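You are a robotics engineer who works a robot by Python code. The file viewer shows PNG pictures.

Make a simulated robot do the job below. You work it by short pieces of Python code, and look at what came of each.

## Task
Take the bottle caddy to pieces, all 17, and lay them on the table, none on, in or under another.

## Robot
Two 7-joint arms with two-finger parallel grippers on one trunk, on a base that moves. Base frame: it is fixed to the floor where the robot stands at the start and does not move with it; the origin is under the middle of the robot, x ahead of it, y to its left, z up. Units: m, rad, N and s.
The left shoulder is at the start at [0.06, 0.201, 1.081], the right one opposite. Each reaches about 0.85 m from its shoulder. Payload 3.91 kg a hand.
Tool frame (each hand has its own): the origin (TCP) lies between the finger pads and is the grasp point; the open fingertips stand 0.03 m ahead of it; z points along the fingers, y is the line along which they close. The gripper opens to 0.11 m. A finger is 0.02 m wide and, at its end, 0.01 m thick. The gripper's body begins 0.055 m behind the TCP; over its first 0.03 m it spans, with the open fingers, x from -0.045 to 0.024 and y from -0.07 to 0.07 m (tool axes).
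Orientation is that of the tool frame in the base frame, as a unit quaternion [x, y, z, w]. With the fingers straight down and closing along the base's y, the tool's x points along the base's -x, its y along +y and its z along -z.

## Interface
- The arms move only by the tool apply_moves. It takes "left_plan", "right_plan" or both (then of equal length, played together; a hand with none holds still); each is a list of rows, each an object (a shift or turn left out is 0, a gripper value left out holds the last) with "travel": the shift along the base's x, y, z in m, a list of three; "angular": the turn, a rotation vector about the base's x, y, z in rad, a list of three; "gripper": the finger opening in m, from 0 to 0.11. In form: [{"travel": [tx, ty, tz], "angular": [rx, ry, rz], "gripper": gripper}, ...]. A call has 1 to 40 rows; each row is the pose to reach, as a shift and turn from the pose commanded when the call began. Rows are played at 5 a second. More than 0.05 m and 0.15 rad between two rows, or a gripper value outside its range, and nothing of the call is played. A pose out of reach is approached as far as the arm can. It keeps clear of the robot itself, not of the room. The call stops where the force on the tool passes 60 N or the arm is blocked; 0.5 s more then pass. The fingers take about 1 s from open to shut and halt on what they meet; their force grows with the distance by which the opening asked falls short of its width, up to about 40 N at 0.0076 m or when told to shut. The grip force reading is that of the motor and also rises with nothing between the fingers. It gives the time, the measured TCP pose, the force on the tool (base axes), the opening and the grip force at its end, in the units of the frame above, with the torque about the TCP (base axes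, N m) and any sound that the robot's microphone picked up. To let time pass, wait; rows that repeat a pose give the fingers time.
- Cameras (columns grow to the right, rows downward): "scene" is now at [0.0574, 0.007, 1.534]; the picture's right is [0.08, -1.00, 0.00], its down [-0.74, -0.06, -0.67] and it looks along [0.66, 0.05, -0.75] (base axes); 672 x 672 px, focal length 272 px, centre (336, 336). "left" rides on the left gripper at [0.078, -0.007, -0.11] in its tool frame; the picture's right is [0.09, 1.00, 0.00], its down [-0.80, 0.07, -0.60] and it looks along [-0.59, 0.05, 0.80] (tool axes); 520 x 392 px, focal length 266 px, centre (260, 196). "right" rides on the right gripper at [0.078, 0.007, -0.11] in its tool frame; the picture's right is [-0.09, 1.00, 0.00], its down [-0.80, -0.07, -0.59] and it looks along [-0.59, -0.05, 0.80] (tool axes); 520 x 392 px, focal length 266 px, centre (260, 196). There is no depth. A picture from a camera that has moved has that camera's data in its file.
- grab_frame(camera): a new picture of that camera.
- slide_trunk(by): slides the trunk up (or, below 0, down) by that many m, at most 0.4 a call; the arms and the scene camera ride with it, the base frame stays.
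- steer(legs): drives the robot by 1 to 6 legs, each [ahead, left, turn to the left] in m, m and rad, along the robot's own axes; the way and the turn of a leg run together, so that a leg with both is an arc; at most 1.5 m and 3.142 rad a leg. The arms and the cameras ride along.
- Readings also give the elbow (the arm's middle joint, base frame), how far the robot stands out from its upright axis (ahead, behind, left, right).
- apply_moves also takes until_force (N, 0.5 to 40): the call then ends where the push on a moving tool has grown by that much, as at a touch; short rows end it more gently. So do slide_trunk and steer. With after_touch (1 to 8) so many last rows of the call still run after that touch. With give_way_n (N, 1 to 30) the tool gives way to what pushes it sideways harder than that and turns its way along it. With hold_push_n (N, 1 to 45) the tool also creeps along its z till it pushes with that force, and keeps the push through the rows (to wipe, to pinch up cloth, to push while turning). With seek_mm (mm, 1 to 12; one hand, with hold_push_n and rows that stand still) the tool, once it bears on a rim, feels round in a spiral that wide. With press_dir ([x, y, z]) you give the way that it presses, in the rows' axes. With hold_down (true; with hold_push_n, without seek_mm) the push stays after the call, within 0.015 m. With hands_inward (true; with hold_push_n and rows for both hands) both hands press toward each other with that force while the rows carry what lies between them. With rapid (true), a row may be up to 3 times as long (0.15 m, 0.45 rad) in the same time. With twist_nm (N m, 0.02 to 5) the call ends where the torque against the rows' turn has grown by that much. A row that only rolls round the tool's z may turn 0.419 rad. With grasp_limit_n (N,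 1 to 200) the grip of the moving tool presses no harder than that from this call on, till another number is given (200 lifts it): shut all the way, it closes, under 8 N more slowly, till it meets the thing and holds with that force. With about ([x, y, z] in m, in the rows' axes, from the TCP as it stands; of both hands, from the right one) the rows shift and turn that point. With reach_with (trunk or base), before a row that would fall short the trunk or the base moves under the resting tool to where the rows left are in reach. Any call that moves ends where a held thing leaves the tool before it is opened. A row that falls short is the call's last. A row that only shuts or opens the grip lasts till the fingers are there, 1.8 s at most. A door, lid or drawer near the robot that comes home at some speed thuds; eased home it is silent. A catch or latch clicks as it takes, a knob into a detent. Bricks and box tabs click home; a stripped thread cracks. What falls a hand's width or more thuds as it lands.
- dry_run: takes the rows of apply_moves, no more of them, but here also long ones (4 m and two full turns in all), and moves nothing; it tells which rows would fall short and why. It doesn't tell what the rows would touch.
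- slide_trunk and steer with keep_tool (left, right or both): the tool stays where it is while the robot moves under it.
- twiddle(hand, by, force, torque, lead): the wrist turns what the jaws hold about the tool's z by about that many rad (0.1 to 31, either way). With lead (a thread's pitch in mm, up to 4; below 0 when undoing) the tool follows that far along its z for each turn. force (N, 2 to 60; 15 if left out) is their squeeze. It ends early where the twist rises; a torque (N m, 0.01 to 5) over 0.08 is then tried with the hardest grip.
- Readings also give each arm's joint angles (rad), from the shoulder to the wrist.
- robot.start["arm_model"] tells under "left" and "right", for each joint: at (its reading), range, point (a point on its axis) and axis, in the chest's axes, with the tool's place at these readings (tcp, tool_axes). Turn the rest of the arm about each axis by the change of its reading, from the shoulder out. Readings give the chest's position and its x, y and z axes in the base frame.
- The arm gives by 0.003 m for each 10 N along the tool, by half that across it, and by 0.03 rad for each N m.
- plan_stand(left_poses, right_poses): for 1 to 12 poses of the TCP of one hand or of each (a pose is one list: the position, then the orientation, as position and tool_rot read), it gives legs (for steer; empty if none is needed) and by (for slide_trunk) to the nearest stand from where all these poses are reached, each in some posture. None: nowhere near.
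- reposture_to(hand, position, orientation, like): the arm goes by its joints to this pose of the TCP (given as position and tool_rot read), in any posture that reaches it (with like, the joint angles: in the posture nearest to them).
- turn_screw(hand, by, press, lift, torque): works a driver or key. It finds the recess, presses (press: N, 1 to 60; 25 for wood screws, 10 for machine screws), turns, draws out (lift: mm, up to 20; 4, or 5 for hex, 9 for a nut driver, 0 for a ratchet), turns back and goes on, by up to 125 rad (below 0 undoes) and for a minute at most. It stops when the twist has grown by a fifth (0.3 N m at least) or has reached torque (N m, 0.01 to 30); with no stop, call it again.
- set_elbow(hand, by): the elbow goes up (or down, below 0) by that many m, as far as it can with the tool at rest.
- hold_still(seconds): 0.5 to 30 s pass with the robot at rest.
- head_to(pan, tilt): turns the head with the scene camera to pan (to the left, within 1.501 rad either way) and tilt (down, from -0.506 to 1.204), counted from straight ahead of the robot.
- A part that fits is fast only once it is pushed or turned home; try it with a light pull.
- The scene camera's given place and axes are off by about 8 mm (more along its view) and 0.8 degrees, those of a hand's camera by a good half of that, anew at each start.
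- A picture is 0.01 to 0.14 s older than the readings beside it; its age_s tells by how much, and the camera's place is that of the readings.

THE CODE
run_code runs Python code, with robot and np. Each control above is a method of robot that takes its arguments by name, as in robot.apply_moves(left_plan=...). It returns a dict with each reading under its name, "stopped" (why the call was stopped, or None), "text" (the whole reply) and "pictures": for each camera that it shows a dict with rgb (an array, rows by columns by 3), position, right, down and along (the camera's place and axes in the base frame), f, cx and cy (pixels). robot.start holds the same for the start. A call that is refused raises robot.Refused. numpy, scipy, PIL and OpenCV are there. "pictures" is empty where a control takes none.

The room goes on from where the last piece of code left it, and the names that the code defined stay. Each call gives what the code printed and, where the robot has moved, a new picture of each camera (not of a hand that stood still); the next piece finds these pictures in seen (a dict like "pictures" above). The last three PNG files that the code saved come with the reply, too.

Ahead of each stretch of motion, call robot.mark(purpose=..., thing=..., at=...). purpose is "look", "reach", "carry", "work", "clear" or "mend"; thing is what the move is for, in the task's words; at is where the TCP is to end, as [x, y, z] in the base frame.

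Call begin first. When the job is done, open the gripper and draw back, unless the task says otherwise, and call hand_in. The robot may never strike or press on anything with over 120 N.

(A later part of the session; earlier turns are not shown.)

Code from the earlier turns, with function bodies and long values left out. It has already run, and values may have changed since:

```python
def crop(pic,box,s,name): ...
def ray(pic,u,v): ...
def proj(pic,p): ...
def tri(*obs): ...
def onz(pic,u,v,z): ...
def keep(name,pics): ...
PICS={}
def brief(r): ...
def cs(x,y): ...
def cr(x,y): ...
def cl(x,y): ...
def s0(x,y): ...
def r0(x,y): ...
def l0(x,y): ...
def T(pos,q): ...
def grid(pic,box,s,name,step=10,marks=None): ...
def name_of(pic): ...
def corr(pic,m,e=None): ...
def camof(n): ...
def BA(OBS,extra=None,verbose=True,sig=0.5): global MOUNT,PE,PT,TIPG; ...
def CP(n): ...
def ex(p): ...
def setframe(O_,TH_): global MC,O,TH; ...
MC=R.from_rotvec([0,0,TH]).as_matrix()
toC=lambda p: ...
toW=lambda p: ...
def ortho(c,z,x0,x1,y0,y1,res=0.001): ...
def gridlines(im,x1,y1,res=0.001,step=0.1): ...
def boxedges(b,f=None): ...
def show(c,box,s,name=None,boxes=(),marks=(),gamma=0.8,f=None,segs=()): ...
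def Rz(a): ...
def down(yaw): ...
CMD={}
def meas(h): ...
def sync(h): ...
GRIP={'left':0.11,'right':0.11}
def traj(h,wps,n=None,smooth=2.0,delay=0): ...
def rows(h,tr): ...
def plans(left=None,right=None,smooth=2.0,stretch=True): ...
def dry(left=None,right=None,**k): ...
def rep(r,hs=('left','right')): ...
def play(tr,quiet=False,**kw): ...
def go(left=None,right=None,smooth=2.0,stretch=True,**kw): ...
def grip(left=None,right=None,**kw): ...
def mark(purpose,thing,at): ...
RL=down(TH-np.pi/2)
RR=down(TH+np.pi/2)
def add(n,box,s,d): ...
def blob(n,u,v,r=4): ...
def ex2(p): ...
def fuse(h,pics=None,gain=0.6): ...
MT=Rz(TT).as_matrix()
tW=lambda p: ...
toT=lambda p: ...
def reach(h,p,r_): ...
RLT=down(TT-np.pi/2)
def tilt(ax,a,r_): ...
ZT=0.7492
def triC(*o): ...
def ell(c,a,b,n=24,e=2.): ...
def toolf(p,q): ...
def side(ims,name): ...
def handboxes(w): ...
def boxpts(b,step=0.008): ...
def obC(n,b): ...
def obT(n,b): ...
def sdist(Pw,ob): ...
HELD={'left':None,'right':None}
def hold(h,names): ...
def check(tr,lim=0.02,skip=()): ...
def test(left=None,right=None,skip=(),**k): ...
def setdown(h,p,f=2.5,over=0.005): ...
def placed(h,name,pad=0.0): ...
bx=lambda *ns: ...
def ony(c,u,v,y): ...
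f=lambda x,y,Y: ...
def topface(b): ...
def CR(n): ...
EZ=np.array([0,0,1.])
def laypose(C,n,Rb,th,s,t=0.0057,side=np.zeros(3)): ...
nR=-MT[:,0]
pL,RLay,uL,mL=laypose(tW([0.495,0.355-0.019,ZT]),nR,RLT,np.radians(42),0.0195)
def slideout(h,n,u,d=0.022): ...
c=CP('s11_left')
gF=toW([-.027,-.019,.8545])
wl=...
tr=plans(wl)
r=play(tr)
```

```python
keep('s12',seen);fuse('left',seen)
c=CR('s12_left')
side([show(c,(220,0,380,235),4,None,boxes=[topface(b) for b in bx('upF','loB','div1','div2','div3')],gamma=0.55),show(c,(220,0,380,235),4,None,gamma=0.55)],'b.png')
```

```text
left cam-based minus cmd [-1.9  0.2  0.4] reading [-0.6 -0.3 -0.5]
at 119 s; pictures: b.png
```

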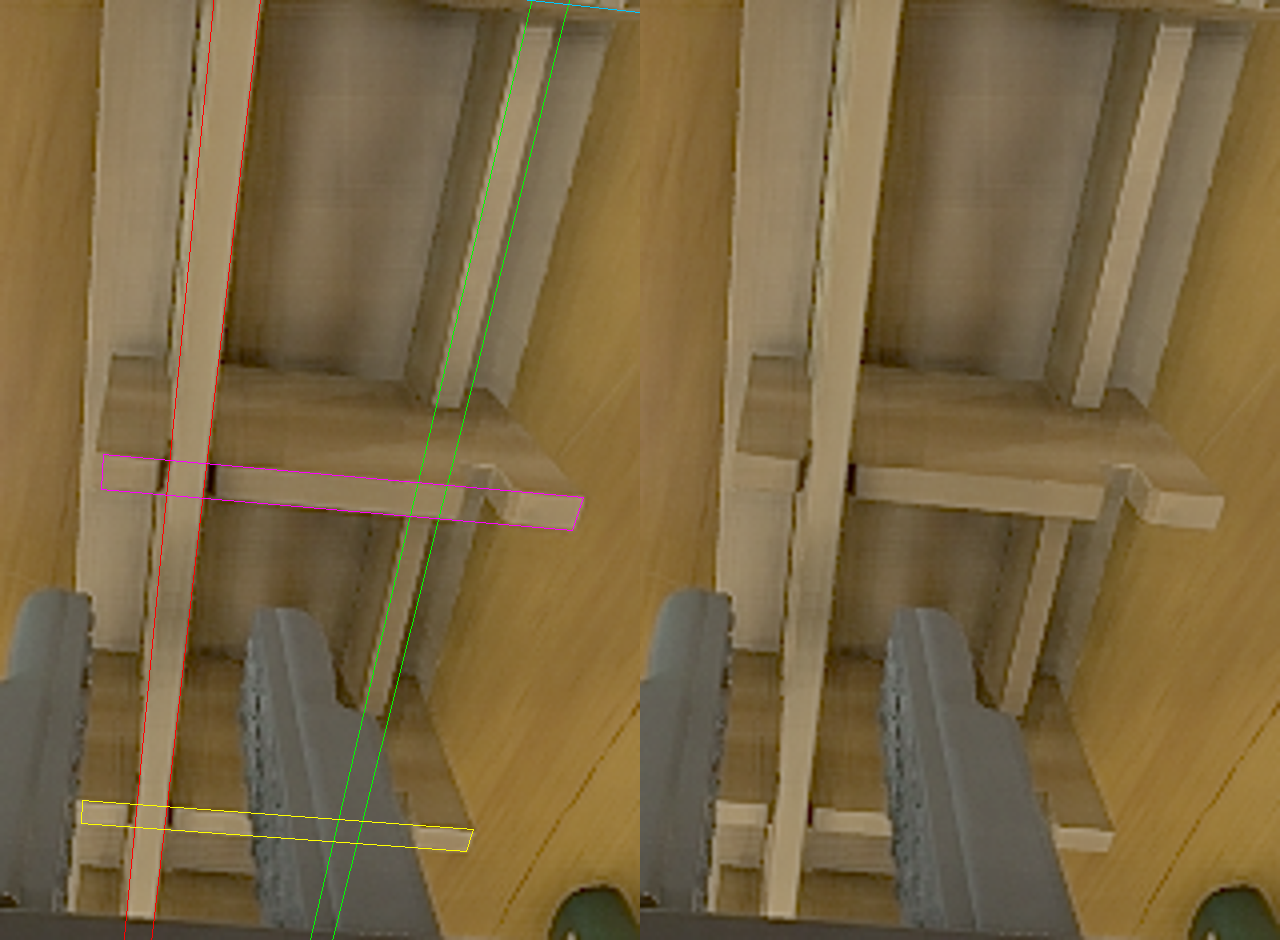

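```python
gF=toW([-.0271,-.019,.8542])
r=go([dict(p=gF,g=0.016,v=0.018)],quiet=True)
r=grip(left=0.0,quiet=True);print(r['left_grip_width'])
if 0.003<r['left_grip_width']<0.008:
    hold('left',['upF'])
    mark('work','upper front rail: lift it out of its slots',gF+[0,0,0.034])
    r=go([dict(p=gF+[0,0,0.034],v=0.005)],until_force=5,smooth=1.0)
    pL,RLay,uL,mL=laypose(tW([0.44,0.355-0.019,ZT]),nR,RLT,np.radians(42),0.0185)
    wl=[dict(p=toW([-.045,-.019,.96]),v=0.03),dict(p=toW([-.045,-.005,1.125])),dict(p=toW([.10,.12,1.125])),dict(p=pL+[0,0,0.12]+nR*0.04-MT[:,1]*0.02,r=RLay),dict(p=pL+[0,0,0.045]),dict(p=pL+[0,0,0.004],v=0.02)]
    tr=plans(wl);check(tr);dry(wl)
```

```text
0.0049
t 123.2 stopped: None
  left C [-0.0265 -0.0185  0.8897] err mm [0.6 0.5 1.5] rot [ 0.003  0.002 -0.001] F [-0.   0.9  0.5] Tq [ 0.    0.01 -0.01] w 0.0048 gf 39.8
  right C [ 0.088  -0.3155  0.9552] err mm [ 0.2  0.2 -0.6] rot [-0.  0.  0.] F [-0.2  0.1  0.1] Tq [ 0.01 -0.    0.03] w 0.0502 gf 0.0
  > left joints allow a turn about the tool's z of: [2.967, -4.363]
left 28 rows {'postL*': (0.0039, 'held', 1), 'footL*': (0.0122, 'held', 1), 'postR*': (0.0039, 'held', 1), 'footR*': (0.0122, 'held', 1), 'div1*': (0.0132, 'held', 1), 'div2*': (0.0132, 'held', 1), 'div3*': (0.0132, 'held', 1), 'table*': (0.0038, 'held', 28), 'table': (0.0114, 'tip-', 28)}
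rows 28
every row is in reach
at 123 s; pictures: scene, left
```

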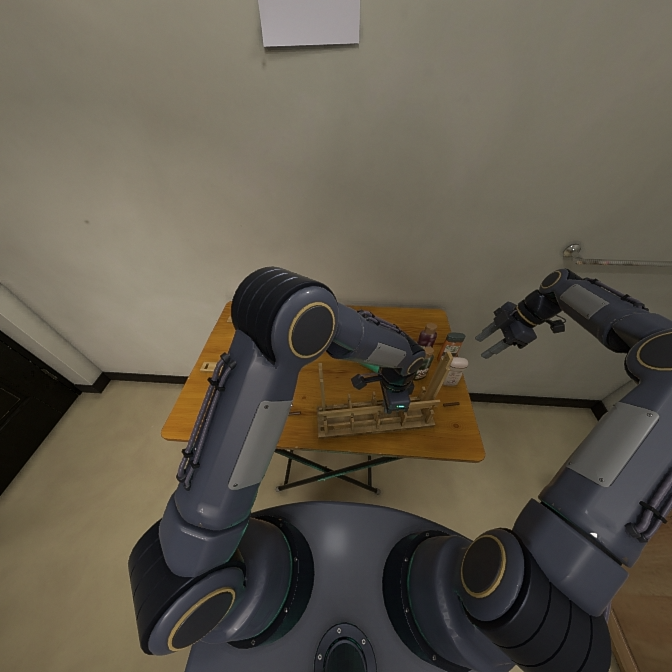

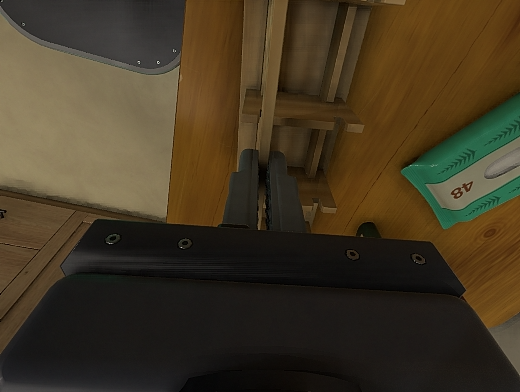

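```python
mark('carry','upper front rail',pL)
r=play(tr,quiet=True)
if not r['stopped']:
    r=setdown('left',pL,f=2.0,over=0.004)
    print((CMD['left'][0]-pL)@MT)
RE=tilt(MC[:,0],-np.pi/2,RL);gE=toW([-.0007,.171,.915])
obT('rail2',[(.41,.44),(.195,.515),(ZT,ZT+.006)])
def after(h,n,u):
    p=CMD[h][0];return [dict(p=p+n*0.022+EZ*0.001,v=0.007),dict(p=p+n*0.022+u*0.05,v=0.025)]
wl=after('left',nR,uL)+[dict(p=gE+MC@[0.05,0.11,0.0],r=RE,g=0.065),dict(p=gE+MC@[0,0.09,0.0],v=0.025),dict(p=gE+MC@[0,0.05,0],v=0.025)]
HELD['left']=None;GRIP['left']=0.013
test(wl,smooth=1.5)
```

```text
t 131.6 stopped: stopped in row 5 (left hand): the force on the tool changed by as much as was asked; the commanded pose now lies on the row's line, as far along as the tool got
  left C [0.3756 0.3398 0.7853] err mm [0. 0. 0.] rot [0. 0. 0.] F [0.8 0.2 0.8] Tq [-0.02 -0.02 -0.03] w 0.0048 gf 39.9
  right C [ 0.0889 -0.3143  0.9555] err mm [ 1.1  1.5 -0.3] rot [-0.  0.  0.] F [-0.8 -0.8 -0.1] Tq [-0.02 -0.02  0.  ] w 0.0502 gf 0.0
  > left joints allow a turn about the tool's z of: [1.92, -5.934]
  > stopped in row 5 (left hand): the force on the tool changed by as much as was asked; the commanded pose now lies on the row's line, as far along as the tool got
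[ 0.00173391  0.00084117 -0.00184955]
left 24 rows {'table': (0.0028, 'tip-', 1), 'rail2': (-0.003, 'tip-', 2)}
every row is in reach
at 132 s; pictures: scene, left
```

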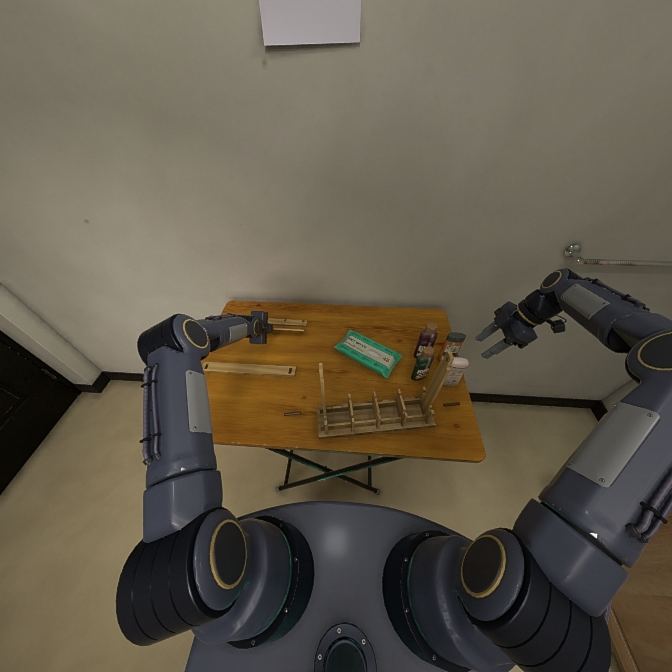

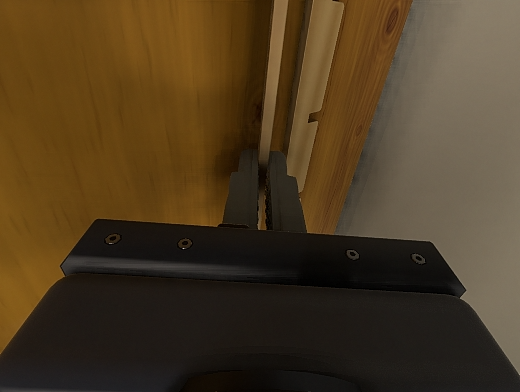

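```python
mark('clear','upper front rail',CMD['left'][0]+nR*0.022+uL*0.05)
r=grip(left=0.013,quiet=True)
r=go(wl[:2],smooth=1.0,quiet=True)
mark('reach','left end post',gE)
r=go(wl[2:]);print(r['left_joint angles'],toT(r['left_elbow']))
```

```text
t 138.6 stopped: None
  left C [-0.0036  0.2203  0.914 ] err mm [-2.9 -0.7 -1. ] rot [-0.002  0.009  0.007] F [-0.5 -0.2  0.2] Tq [-0.02 -0.04  0.01] w 0.0655 gf 0.1
  right C [ 0.0888 -0.3139  0.9557] err mm [ 1.   1.9 -0.1] rot [-0.  0.  0.] F [-0.5 -0.4 -0.5] Tq [ 0.03  0.02 -0.01] w 0.0502 gf 0.1
  > left joints allow a turn about the tool's z of: [1.745, -5.934]
[1.421, 1.456, 1.105, 1.939, -0.089, 0.806, -1.967] [-0.22324271  0.52844044  1.0046    ]
at 139 s; pictures: scene, left
```

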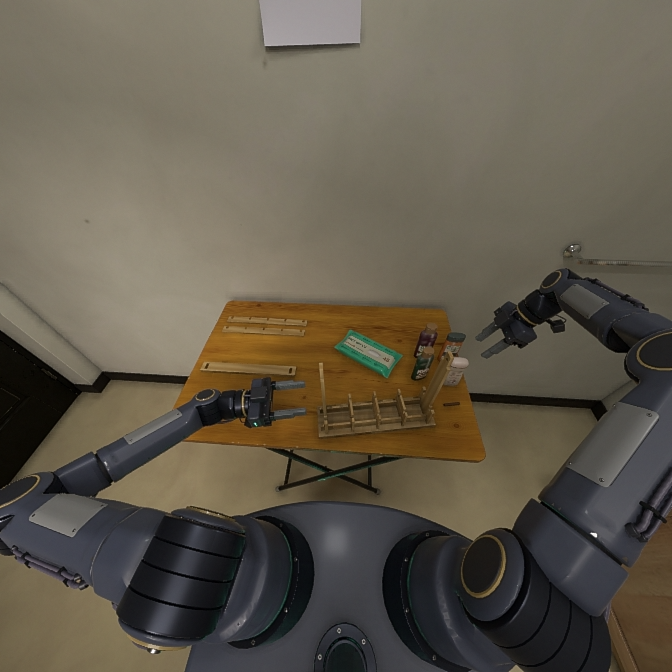

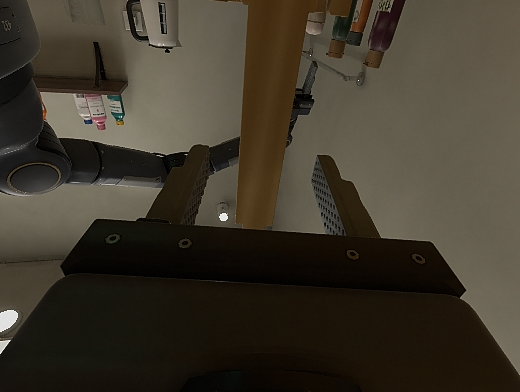

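```python
keep('s13',seen);fuse('left',seen)
c=CR('s13_left');cs_=CP('s13_scene')
post=[(-.02,.02),(.141,.149),(.83,1.004)];ten=[(-.01,.01),(.141,.149),(1.004,1.036)]
p,q=CMD['left'][0],meas('left')[1]
tipsL=[p+q.apply([sx*.0095,sy*.0327,.0298]) for sx in(-1,1) for sy in(-1,1)]
side([show(c,(200,0,340,235),4,None,boxes=[post,ten],gamma=0.55),show(cs_,(290,355,345,440),11,None,boxes=[post,ten],marks=tipsL,gamma=0.8)],'a.png')
g=c['rgb'].astype(float);sat=g[...,0]-g[...,2]
for v in(40,80,120,160,200):
    s=sat[v-2:v+3].mean(0);d=np.diff(s);a=225+d[225:255].argmax();b=265+d[265:310].argmin()
    cen=lambda i,sg:(lambda w:(w*np.arange(i-1,i+2)).sum()/w.sum()+1)(np.clip(sg*d[i-1:i+2],0,None))
    A,Bb=ony(c,cen(a,1),v+.5,.149),ony(c,cen(b,-1),v+.5,.149);print(v,A,Bb,round(Bb[0]-A[0],4),round((Bb[0]+A[0])/2,4))
```

```text
left cam-based minus cmd [-1.8 -0.1  1. ] reading [-2.9 -0.7 -1. ]
40 [-0.0182  0.149   0.8527] [0.0172 0.149  0.8492] 0.0354 -0.0005
80 [-0.0184  0.149   0.8759] [0.0171 0.149  0.8724] 0.0355 -0.0006
120 [-0.0183  0.149   0.9033] [0.0171 0.149  0.8997] 0.0354 -0.0006
160 [-0.0181  0.149   0.9361] [0.017  0.149  0.9326] 0.0351 -0.0006
200 [-0.0184  0.149   0.9761] [0.0169 0.149  0.9727] 0.0353 -0.0008
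at 139 s; pictures: a.png
```

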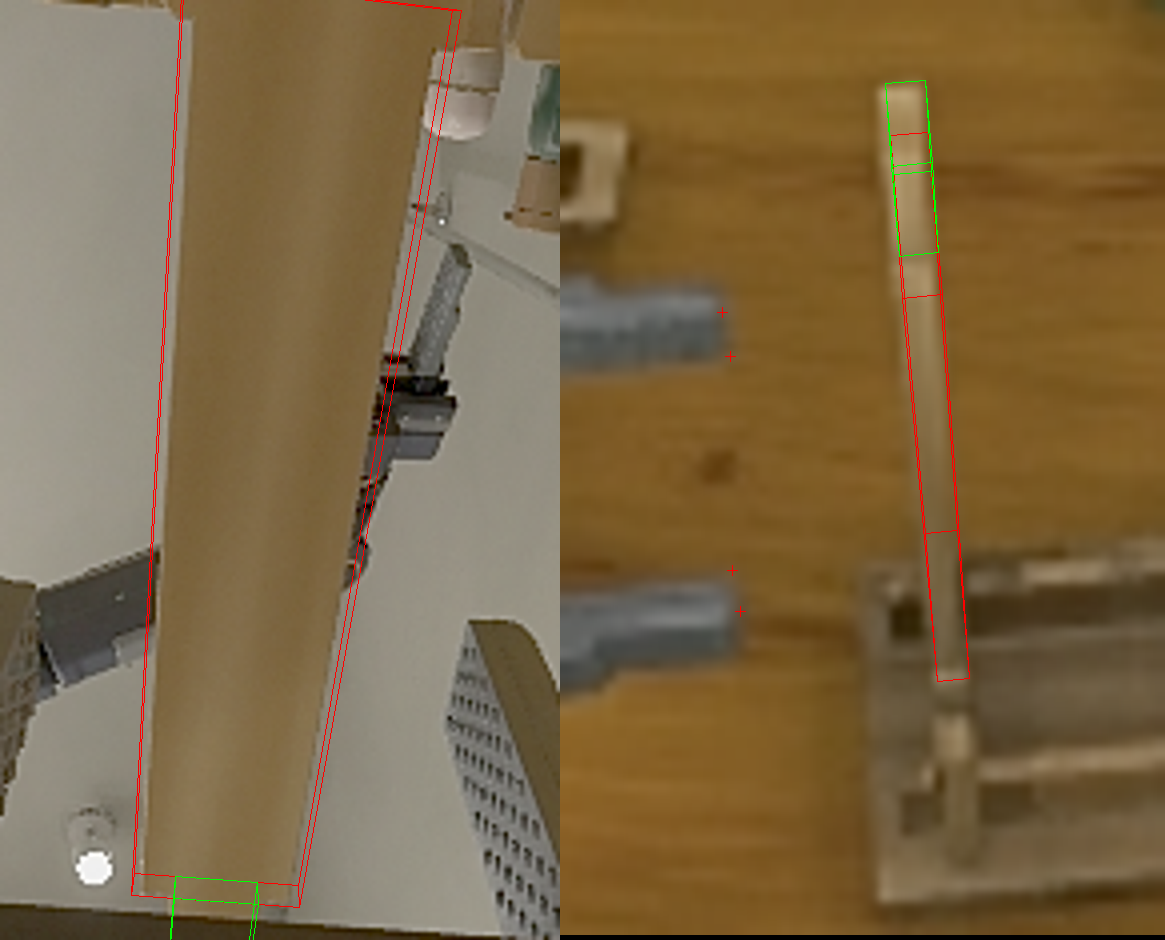

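```python
for s,n in((1,'L'),(-1,'R')):
    yy=tuple(sorted((s*.141,s*.149)))
    obC('post'+n,[(-.0183,.0171),yy,(.7655,1.036)]);obC('foot'+n,[(-.042,.041),yy,(.7655,.830)])
gE=toW([-.0006,.1715,.915])
r=go([dict(p=gE,g=0.048,v=0.02)],quiet=True)
r=grip(left=0.0)
if 0.03<r['left_grip_width']<0.038:
    hold('left',['postL','footL'])
    mark('work','left end post: lift it off the lower rails',gE+[0,0,0.038])
    r=go([dict(p=gE+[0,0,0.038],v=0.005)],until_force=5,smooth=1.0)
```

```text
t 141.1 stopped: None
  left C [-7.000e-04  1.723e-01  9.141e-01] err mm [-0.1  0.8 -0.9] rot [-0.002  0.005  0.003] F [-0.5  0.6  0.6] Tq [-0.01 -0.06  0.  ] w 0.035 gf 39.3
  right C [ 0.0888 -0.314   0.9556] err mm [ 1.   1.7 -0.2] rot [-0.  0.  0.] F [ 1.2 -0.2 -0.7] Tq [ 0.   -0.03 -0.03] w 0.0502 gf 0.0
  > left joints allow a turn about the tool's z of: [1.745, -5.934]
t 143.4 stopped: None
  left C [-0.0019  0.1718  0.9527] err mm [-1.3  0.3 -0.3] rot [0.001 0.008 0.006] F [ 0.1  0.5 -5. ] Tq [ 0.43 -0.05 -0.06] w 0.035 gf 39.7
  right C [ 0.0888 -0.314   0.9557] err mm [ 1.   1.7 -0.1] rot [-0.  0.  0.] F [ 0.5 -0.6 -0.1] Tq [-0.02 -0.03 -0.01] w 0.0502 gf 0.1
  > left joints allow a turn about the tool's z of: [1.92, -5.934]
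at 143 s; pictures: scene, left
```

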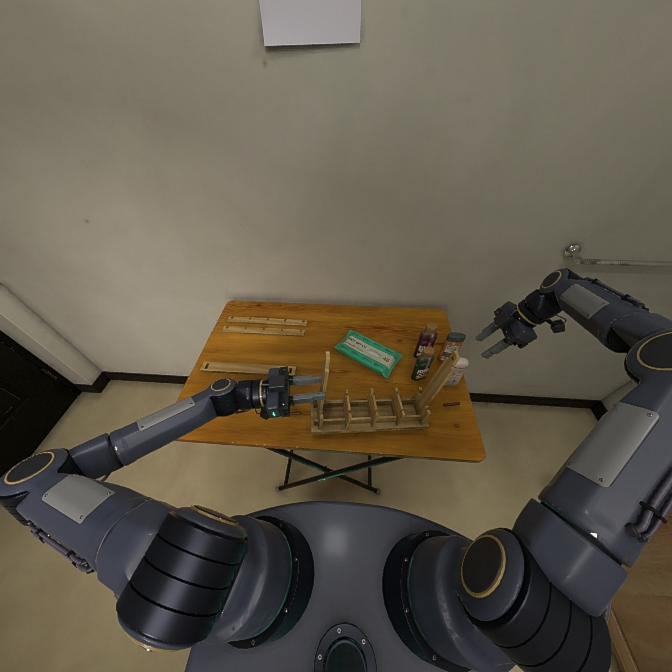

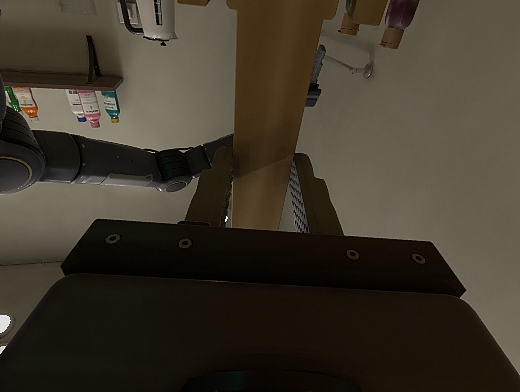

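```python
keep('s14',seen)
fr=robot.grab_frame(camera='right');PICS['s14_right']=fr['pictures']['right']
show(CP('s14_scene'),(285,340,480,450),7,'a.png')
show(CP('s14_right'),(290,60,440,235),6,'b.png',gamma=0.6)
show(CP('s14_left'),(170,0,400,235),4,'c.png',gamma=0.55)
```

```text
at 143 s; pictures: a.png, b.png, c.png
```

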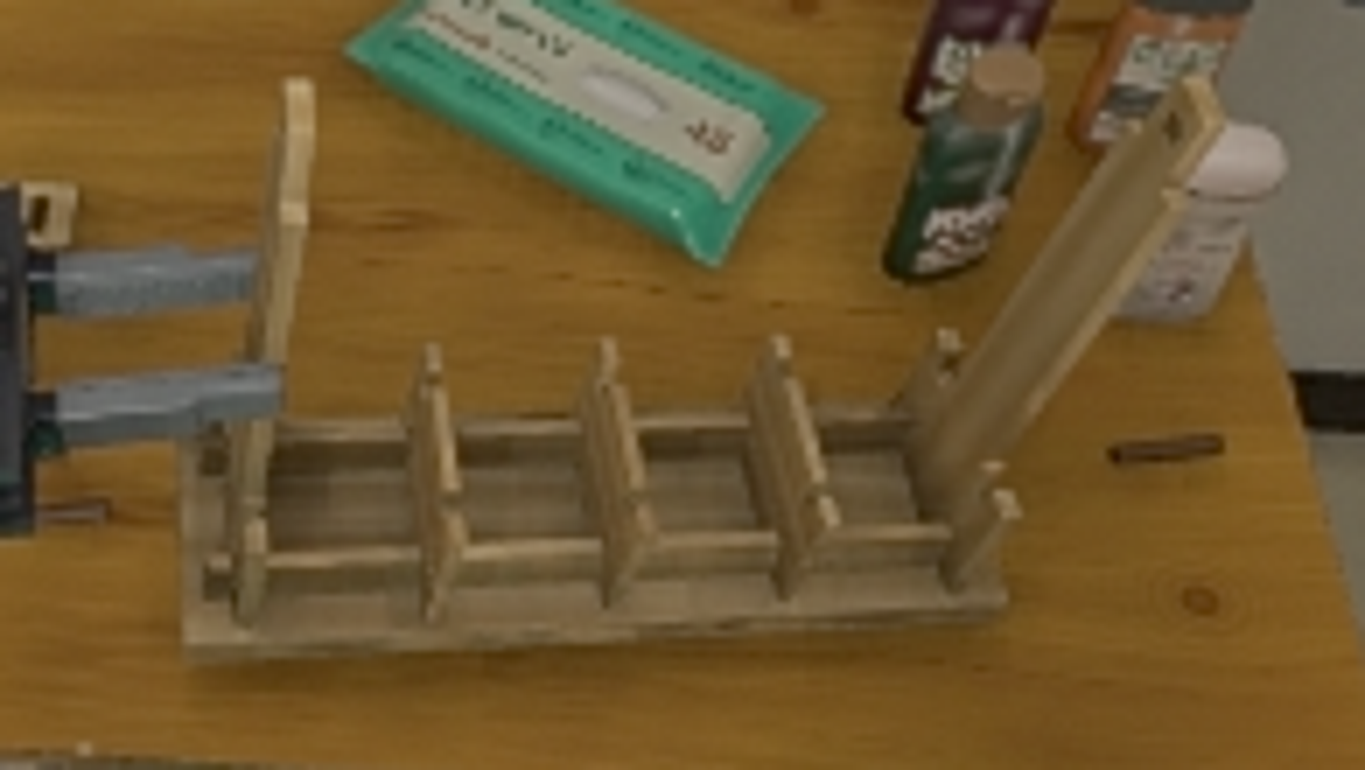

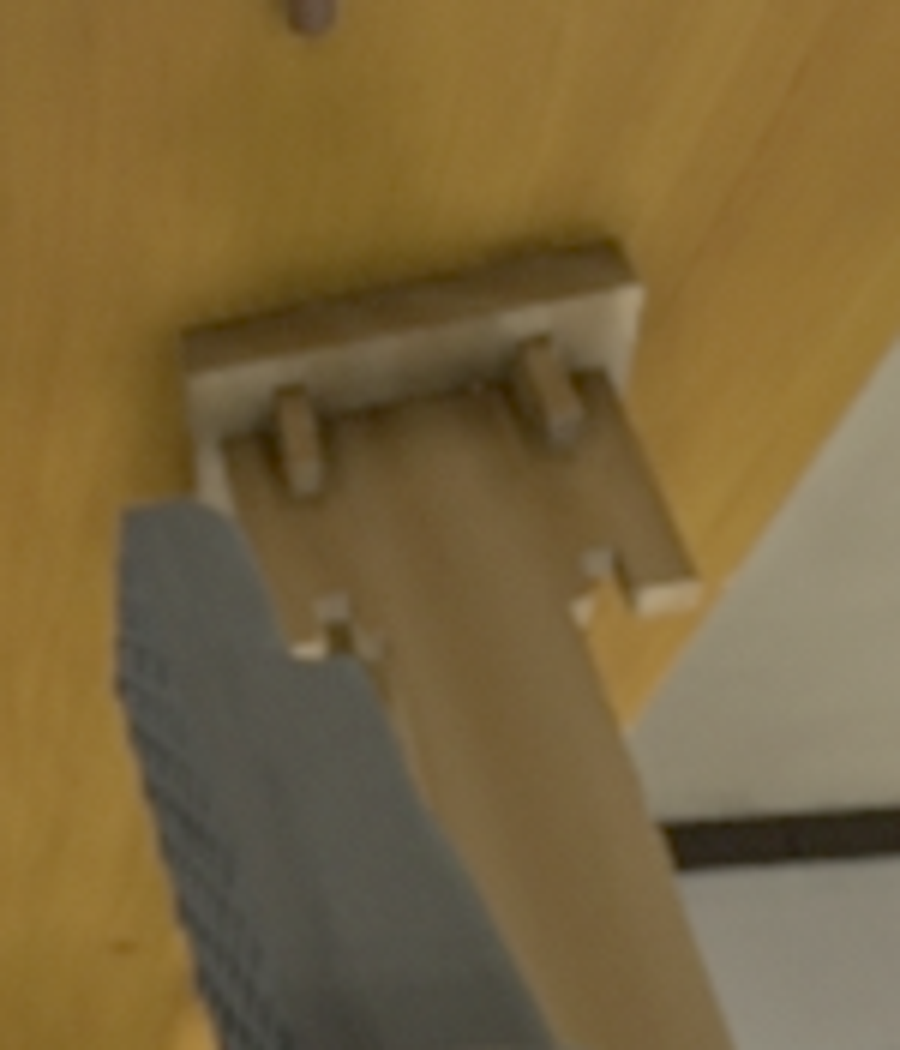

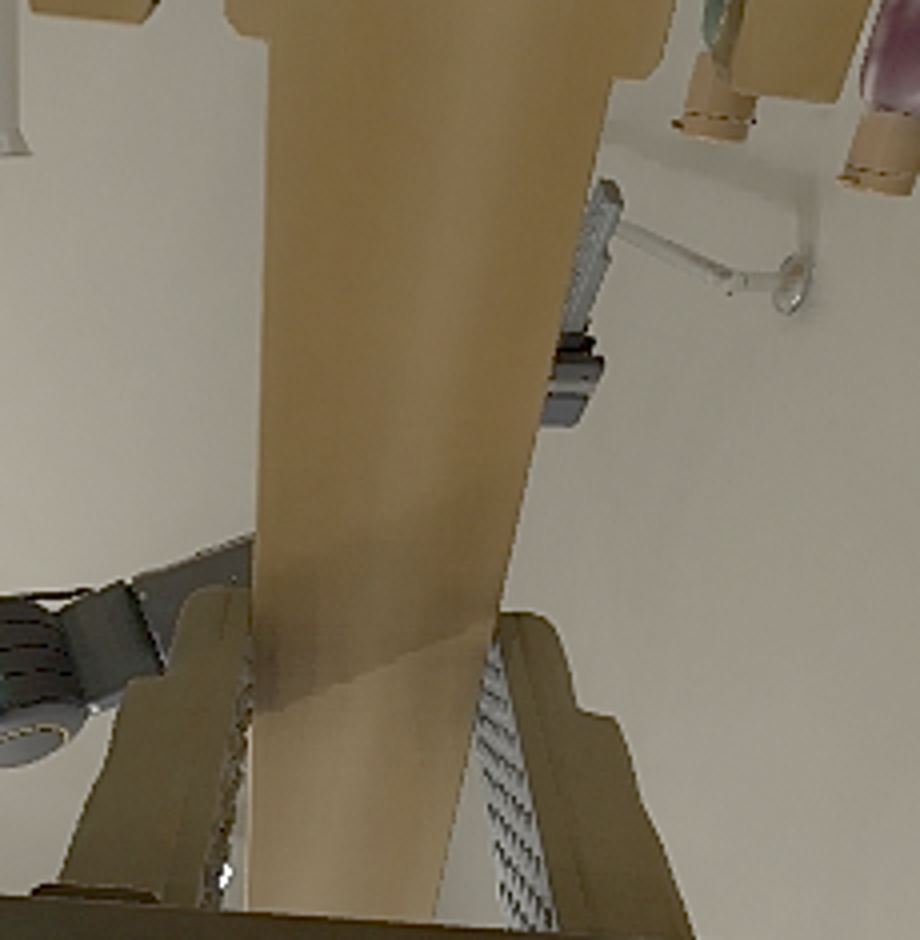

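```python
mark('mend','caddy: set it back down on the table',gE)
r=go([dict(p=gE+[0,0,0.0005],v=0.004)],until_force=12,smooth=1.0)
```

```text
t 145.9 stopped: None
  left C [-4.000e-04  1.714e-01  9.162e-01] err mm [ 0.2 -0.1  0.7] rot [-0.021  0.005  0.008] F [-0.1  1.4 -1.4] Tq [-0.28 -0.17 -0.04] w 0.035 gf 40.3
  right C [ 0.0889 -0.3138  0.9557] err mm [ 1.1  1.9 -0.1] rot [-0.002  0.003  0.003] F [-0.6  0.1  0.2] Tq [-0.02  0.04  0.  ] w 0.0502 gf 0.0
  > left joints allow a turn about the tool's z of: [1.745, -5.934]
at 146 s; pictures: scene, left
```

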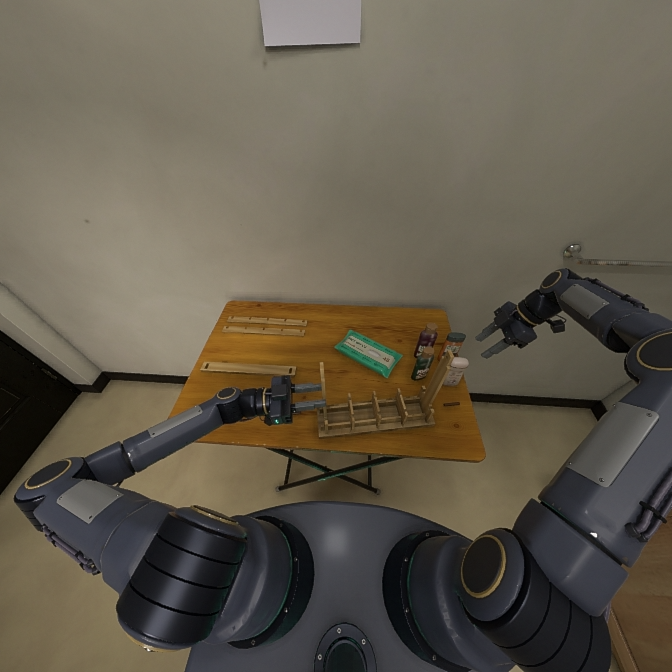

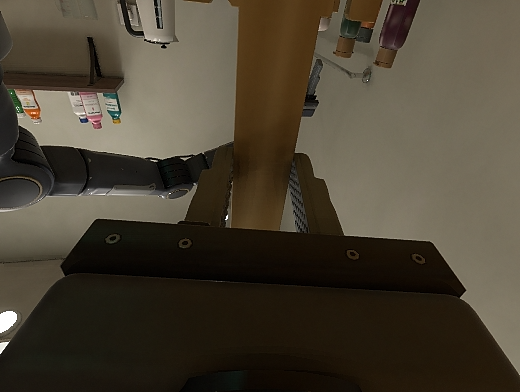

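```python
HELD['left']=None
obC('postL',[(-.0183,.0171),(.141,.149),(.7655,1.036)]);obC('footL',[(-.042,.041),(.141,.149),(.7655,.830)])
hd=toW([0,.069,.860])
wr=[dict(p=toW([.11,-.28,1.0])),dict(p=toW([.12,-.06,1.0]),r=RR,g=0.02),dict(p=hd+[0,0,0.08]+MC@[0.01,-0.01,0]),dict(p=hd+[0,0,0.025],v=0.025)]
tr=plans(right=wr);check(tr)
mark('reach','caddy: hold it down at the left divider',hd)
N=len(tr['right']);tr['left']=[(CMD['left'][0],CMD['left'][1],0.046)]*N
r=play(tr)
```

```text
right 16 rows {}
t 150.3 stopped: None
  left C [-0.0022  0.1708  0.9154] err mm [-1.6 -0.7 -0.1] rot [0.005 0.003 0.006] F [ 0.1 -0.3  0.1] Tq [-0.03 -0.01 -0.03] w 0.0458 gf 0.1
  right C [0.0026 0.0713 0.8835] err mm [ 2.6  2.3 -1.5] rot [-0.001  0.004  0.002] F [-0.1 -0.7  0.5] Tq [-0.02  0.07 -0.02] w 0.0203 gf 0.1
  > left joints allow a turn about the tool's z of: [1.745, -5.934]
  > right joints allow a turn about the tool's z of: [5.061, -2.618]
at 150 s; pictures: scene, right, left
```

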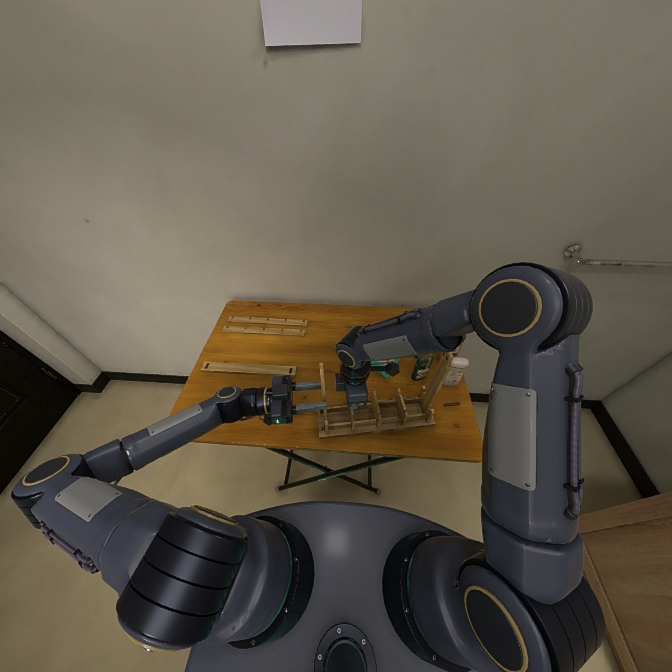

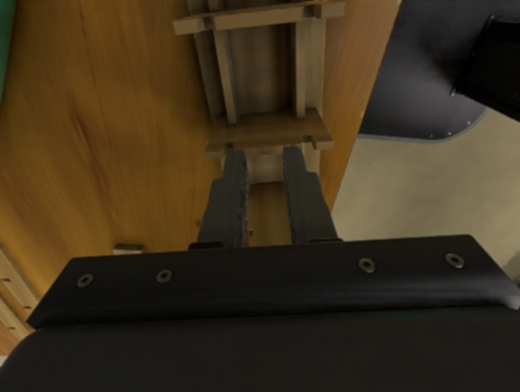

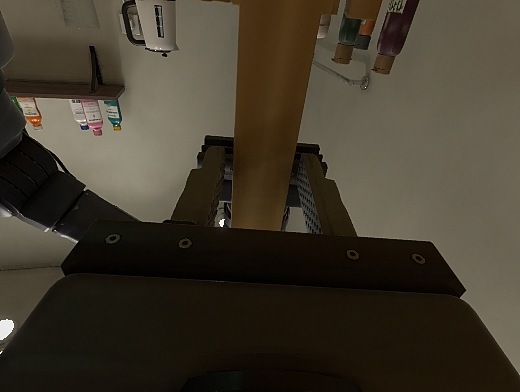

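```python
keep('s15',seen);fuse('left',seen);fuse('right',seen)
c=CR('s15_right')
side([show(c,(165,0,355,235),3.6,None,boxes=[topface(b) for b in bx('loF','loB','div1','div2','base','footL')],gamma=0.55),show(c,(165,0,355,235),3.6,None,gamma=0.55)],'a.png')
show(CP('s15_scene'),(295,355,465,445),8,'b.png',boxes=bx('base','postL','postR'))
def postedges(n,Y,vs=(40,80,120),lo=(225,255),hi=(265,320)):
    c=CR(n);g=c['rgb'].astype(float);sat=g[...,0]-g[...,2]
    for v in vs:
        s=sat[v-2:v+3].mean(0);d=np.diff(s);a=lo[0]+d[lo[0]:lo[1]].argmax();b=hi[0]+d[hi[0]:hi[1]].argmin()
        cen=lambda i,sg:(lambda w:(w*np.arange(i-1,i+2)).sum()/w.sum()+1)(np.clip(sg*d[i-1:i+2],0,None))
        A,Bb=ony(c,cen(a,1),v+.5,Y),ony(c,cen(b,-1),v+.5,Y);print(v,A,Bb,'width',round(Bb[0]-A[0],4),'mid',round((Bb[0]+A[0])/2,4))
postedges('s15_left',.149)
```

```text
left cam-based minus cmd [-0.2 -1.1 -1.4] reading [-1.6 -0.7 -0.1]
right cam-based minus cmd [ 2.7  1.  -1. ] reading [ 2.6  2.3 -1.5]
40 [-0.0187  0.149   0.848 ] [0.0165 0.149  0.8447] width 0.0352 mid -0.0011
80 [-0.0189  0.149   0.8651] [0.0166 0.149  0.8617] width 0.0355 mid -0.0012
120 [-0.0187  0.149   0.8852] [0.0165 0.149  0.8819] width 0.0352 mid -0.0011
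at 150 s; pictures: a.png, b.png
```

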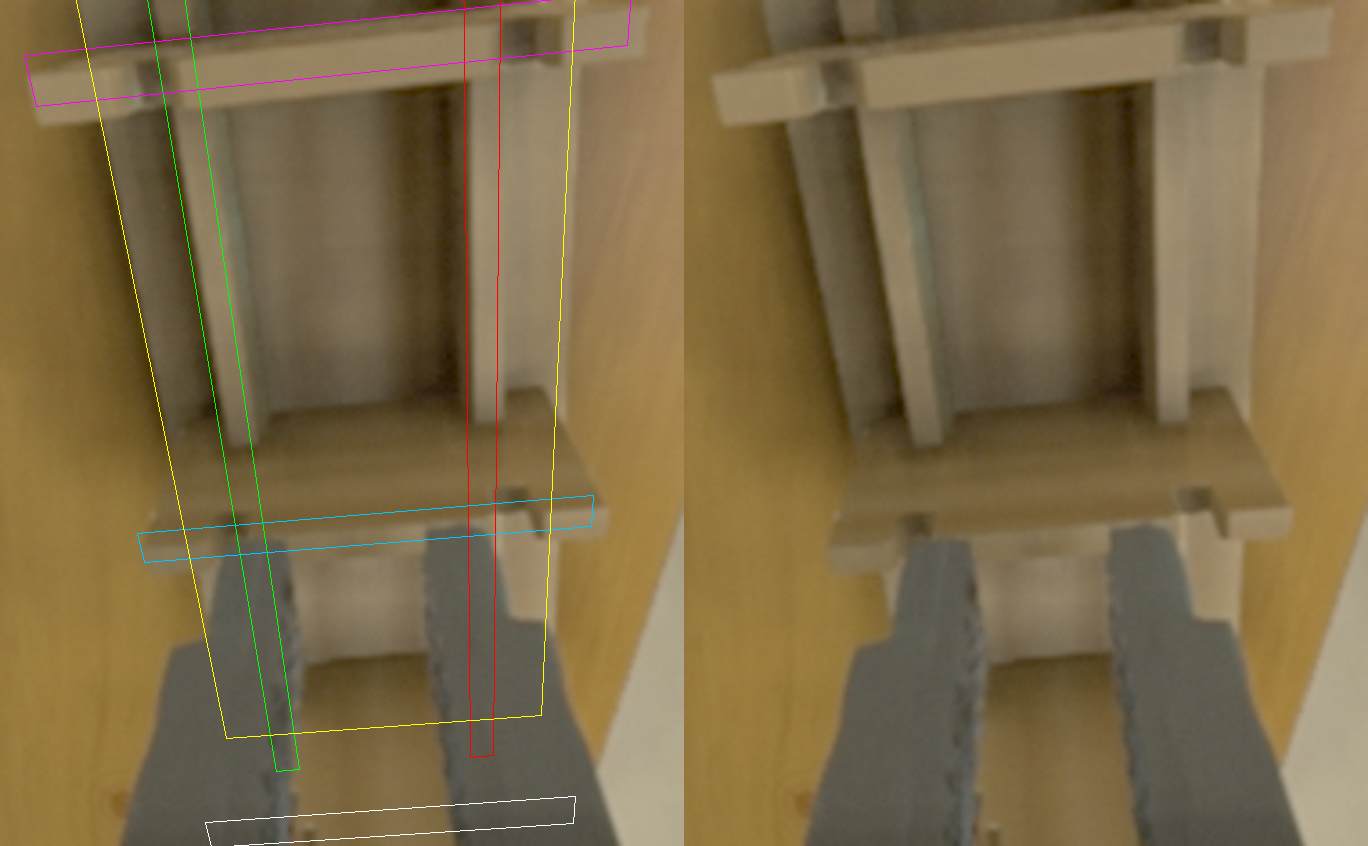

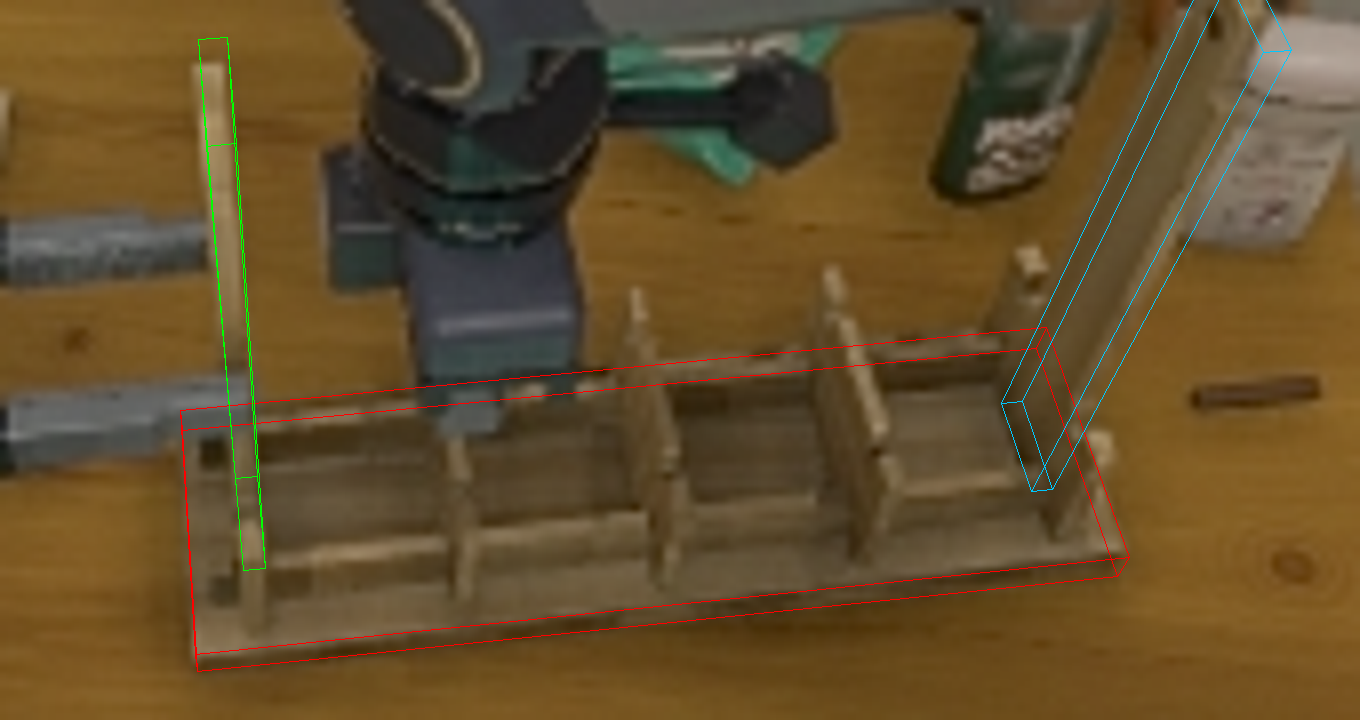

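```python
hd=toW([-.001,.072,.860])
r=go(right=[dict(p=hd+[0,0,0.002],g=0.004,v=0.015)],quiet=True,smooth=1.5)
mark('work','caddy: hold it down',hd)
r=play({'right':[(CMD['right'][0],CMD['right'][1],0.004)]*4},hold_push_n=20,hold_down=True)
```

```text
t 152.2 stopped: None
  left C [-0.0017  0.1707  0.9154] err mm [-0.6 -0.3  0.4] rot [0.003 0.003 0.007] F [-1.2 -0.2  0.4] Tq [ 0.01 -0.01  0.02] w 0.0458 gf 0.1
  right C [-8.000e-04  7.360e-02  8.634e-01] err mm [0. 0. 0.] rot [0. 0. 0.] F [-1.6 -1.1 20.7] Tq [-0.03  0.06 -0.05] w 0.0042 gf 0.0
  > right joints allow a turn about the tool's z of: [5.061, -2.618]
at 152 s; pictures: scene, right
```

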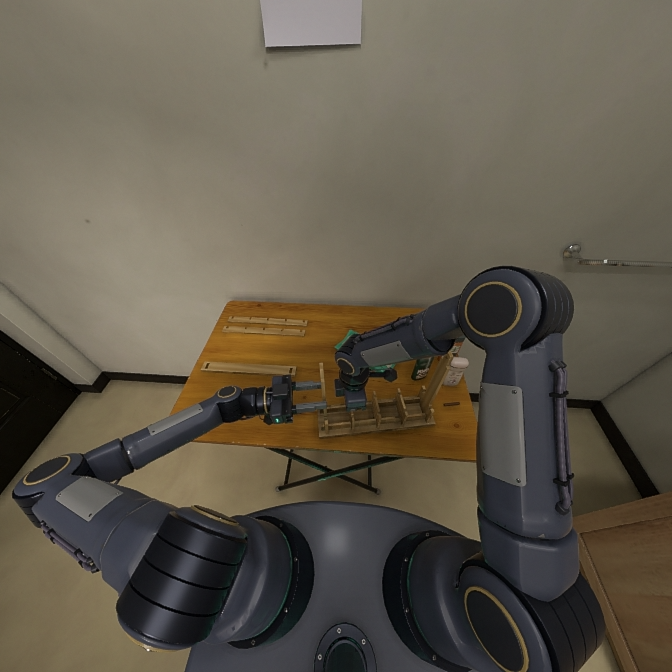

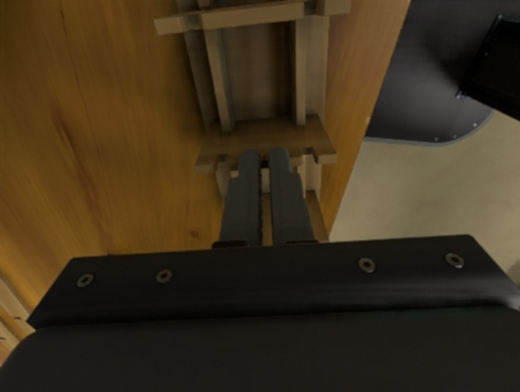

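```python
gE=toW([-.0011,.1722,.915])
r=play({'left':[(gE,CMD['left'][1],0.04),(gE,CMD['left'][1],0.0)]},quiet=True);rep(r)
mark('work','left end post: pull it out of the base',gE+[0,0,0.04])
r=go([dict(p=gE+[0,0,0.012],v=0.003)],until_force=14,smooth=0.01)
```

```text
t 153.1 stopped: None
  left C [-0.0011  0.172   0.9157] err mm [-0.  -0.2  0.7] rot [0.002 0.005 0.007] F [-0.1 -1.4  2.3] Tq [ 0.05 -0.03  0.01] w 0.0352 gf 40.0
  right C [-7.000e-04  7.350e-02  8.633e-01] err mm [ 0.1 -0.1 -0.1] rot [0. 0. 0.] F [ 0.3 -1.1 20. ] Tq [-0.01  0.06 -0.02] w 0.0042 gf 0.1
  > left joints allow a turn about the tool's z of: [1.745, -5.934]
t 154.6 stopped: None
  left C [-0.0011  0.1715  0.926 ] err mm [ 0.  -0.7 -1. ] rot [0.002 0.007 0.005] F [ 0.7  0.9 -0.5] Tq [-0.    0.03  0.01] w 0.0352 gf 39.9
  right C [-8.000e-04  7.370e-02  8.634e-01] err mm [0.  0.1 0. ] rot [-0.001  0.002  0.   ] F [-0.5 -1.1 20.6] Tq [-0.01  0.07 -0.03] w 0.0042 gf 0.0
  > left joints allow a turn about the tool's z of: [1.745, -5.934]
  > heard: pop
at 155 s; pictures: scene, left
```

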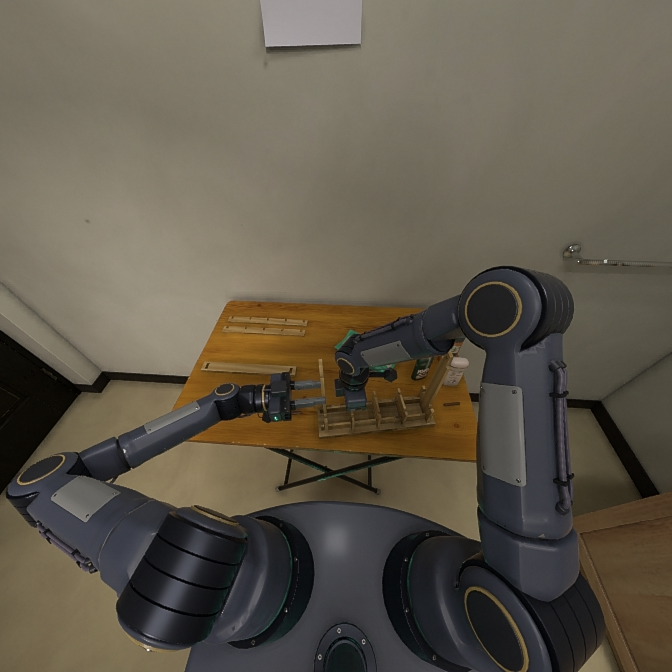

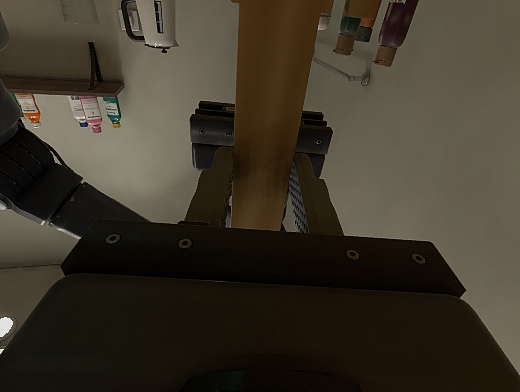

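```python
r=go([dict(p=gE+[0,0,0.05],v=0.005)],until_force=5,smooth=0.5)
```

```text
t 156.7 stopped: None
  left C [-0.0012  0.1734  0.9665] err mm [-0.1  1.2  1.5] rot [0.003 0.008 0.006] F [-0.2  0.3 -1. ] Tq [0.03 0.02 0.  ] w 0.0352 gf 40.2
  right C [-7.000e-04  7.370e-02  8.634e-01] err mm [0.1 0.1 0. ] rot [-0.001  0.002  0.   ] F [-0.1  0.3 19.9] Tq [-0.03  0.13 -0.05] w 0.0042 gf 0.0
  > left joints allow a turn about the tool's z of: [1.92, -5.934]
at 157 s; pictures: scene, left
```

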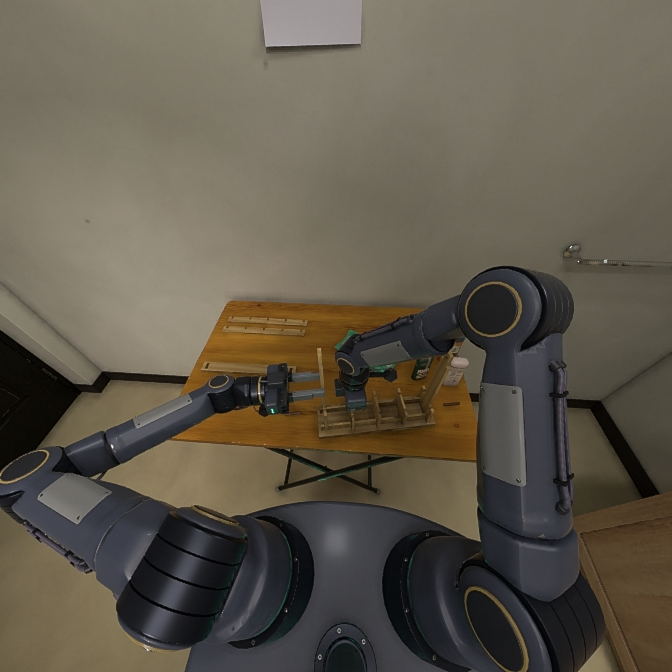

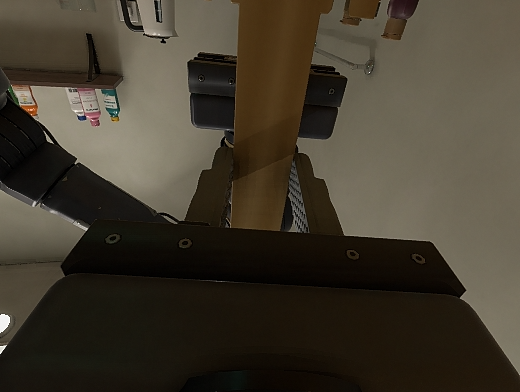

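```python
keep('s16',seen)
PICS['s16_right']=robot.grab_frame(camera='right')['pictures']['right']
show(CP('s16_scene'),(270,340,380,445),9,'a.png')
show(CP('s16_right'),(180,120,350,250),6,'b.png',gamma=0.6)
postedges('s16_left',.149)
```

```text
40 [-0.0192  0.149   0.8978] [0.0159 0.149  0.8944] width 0.0351 mid -0.0016
80 [-0.0193  0.149   0.915 ] [0.0161 0.149  0.9116] width 0.0354 mid -0.0016
120 [-0.0195  0.149   0.9353] [0.0163 0.149  0.9318] width 0.0358 mid -0.0016
at 157 s; pictures: a.png, b.png
```

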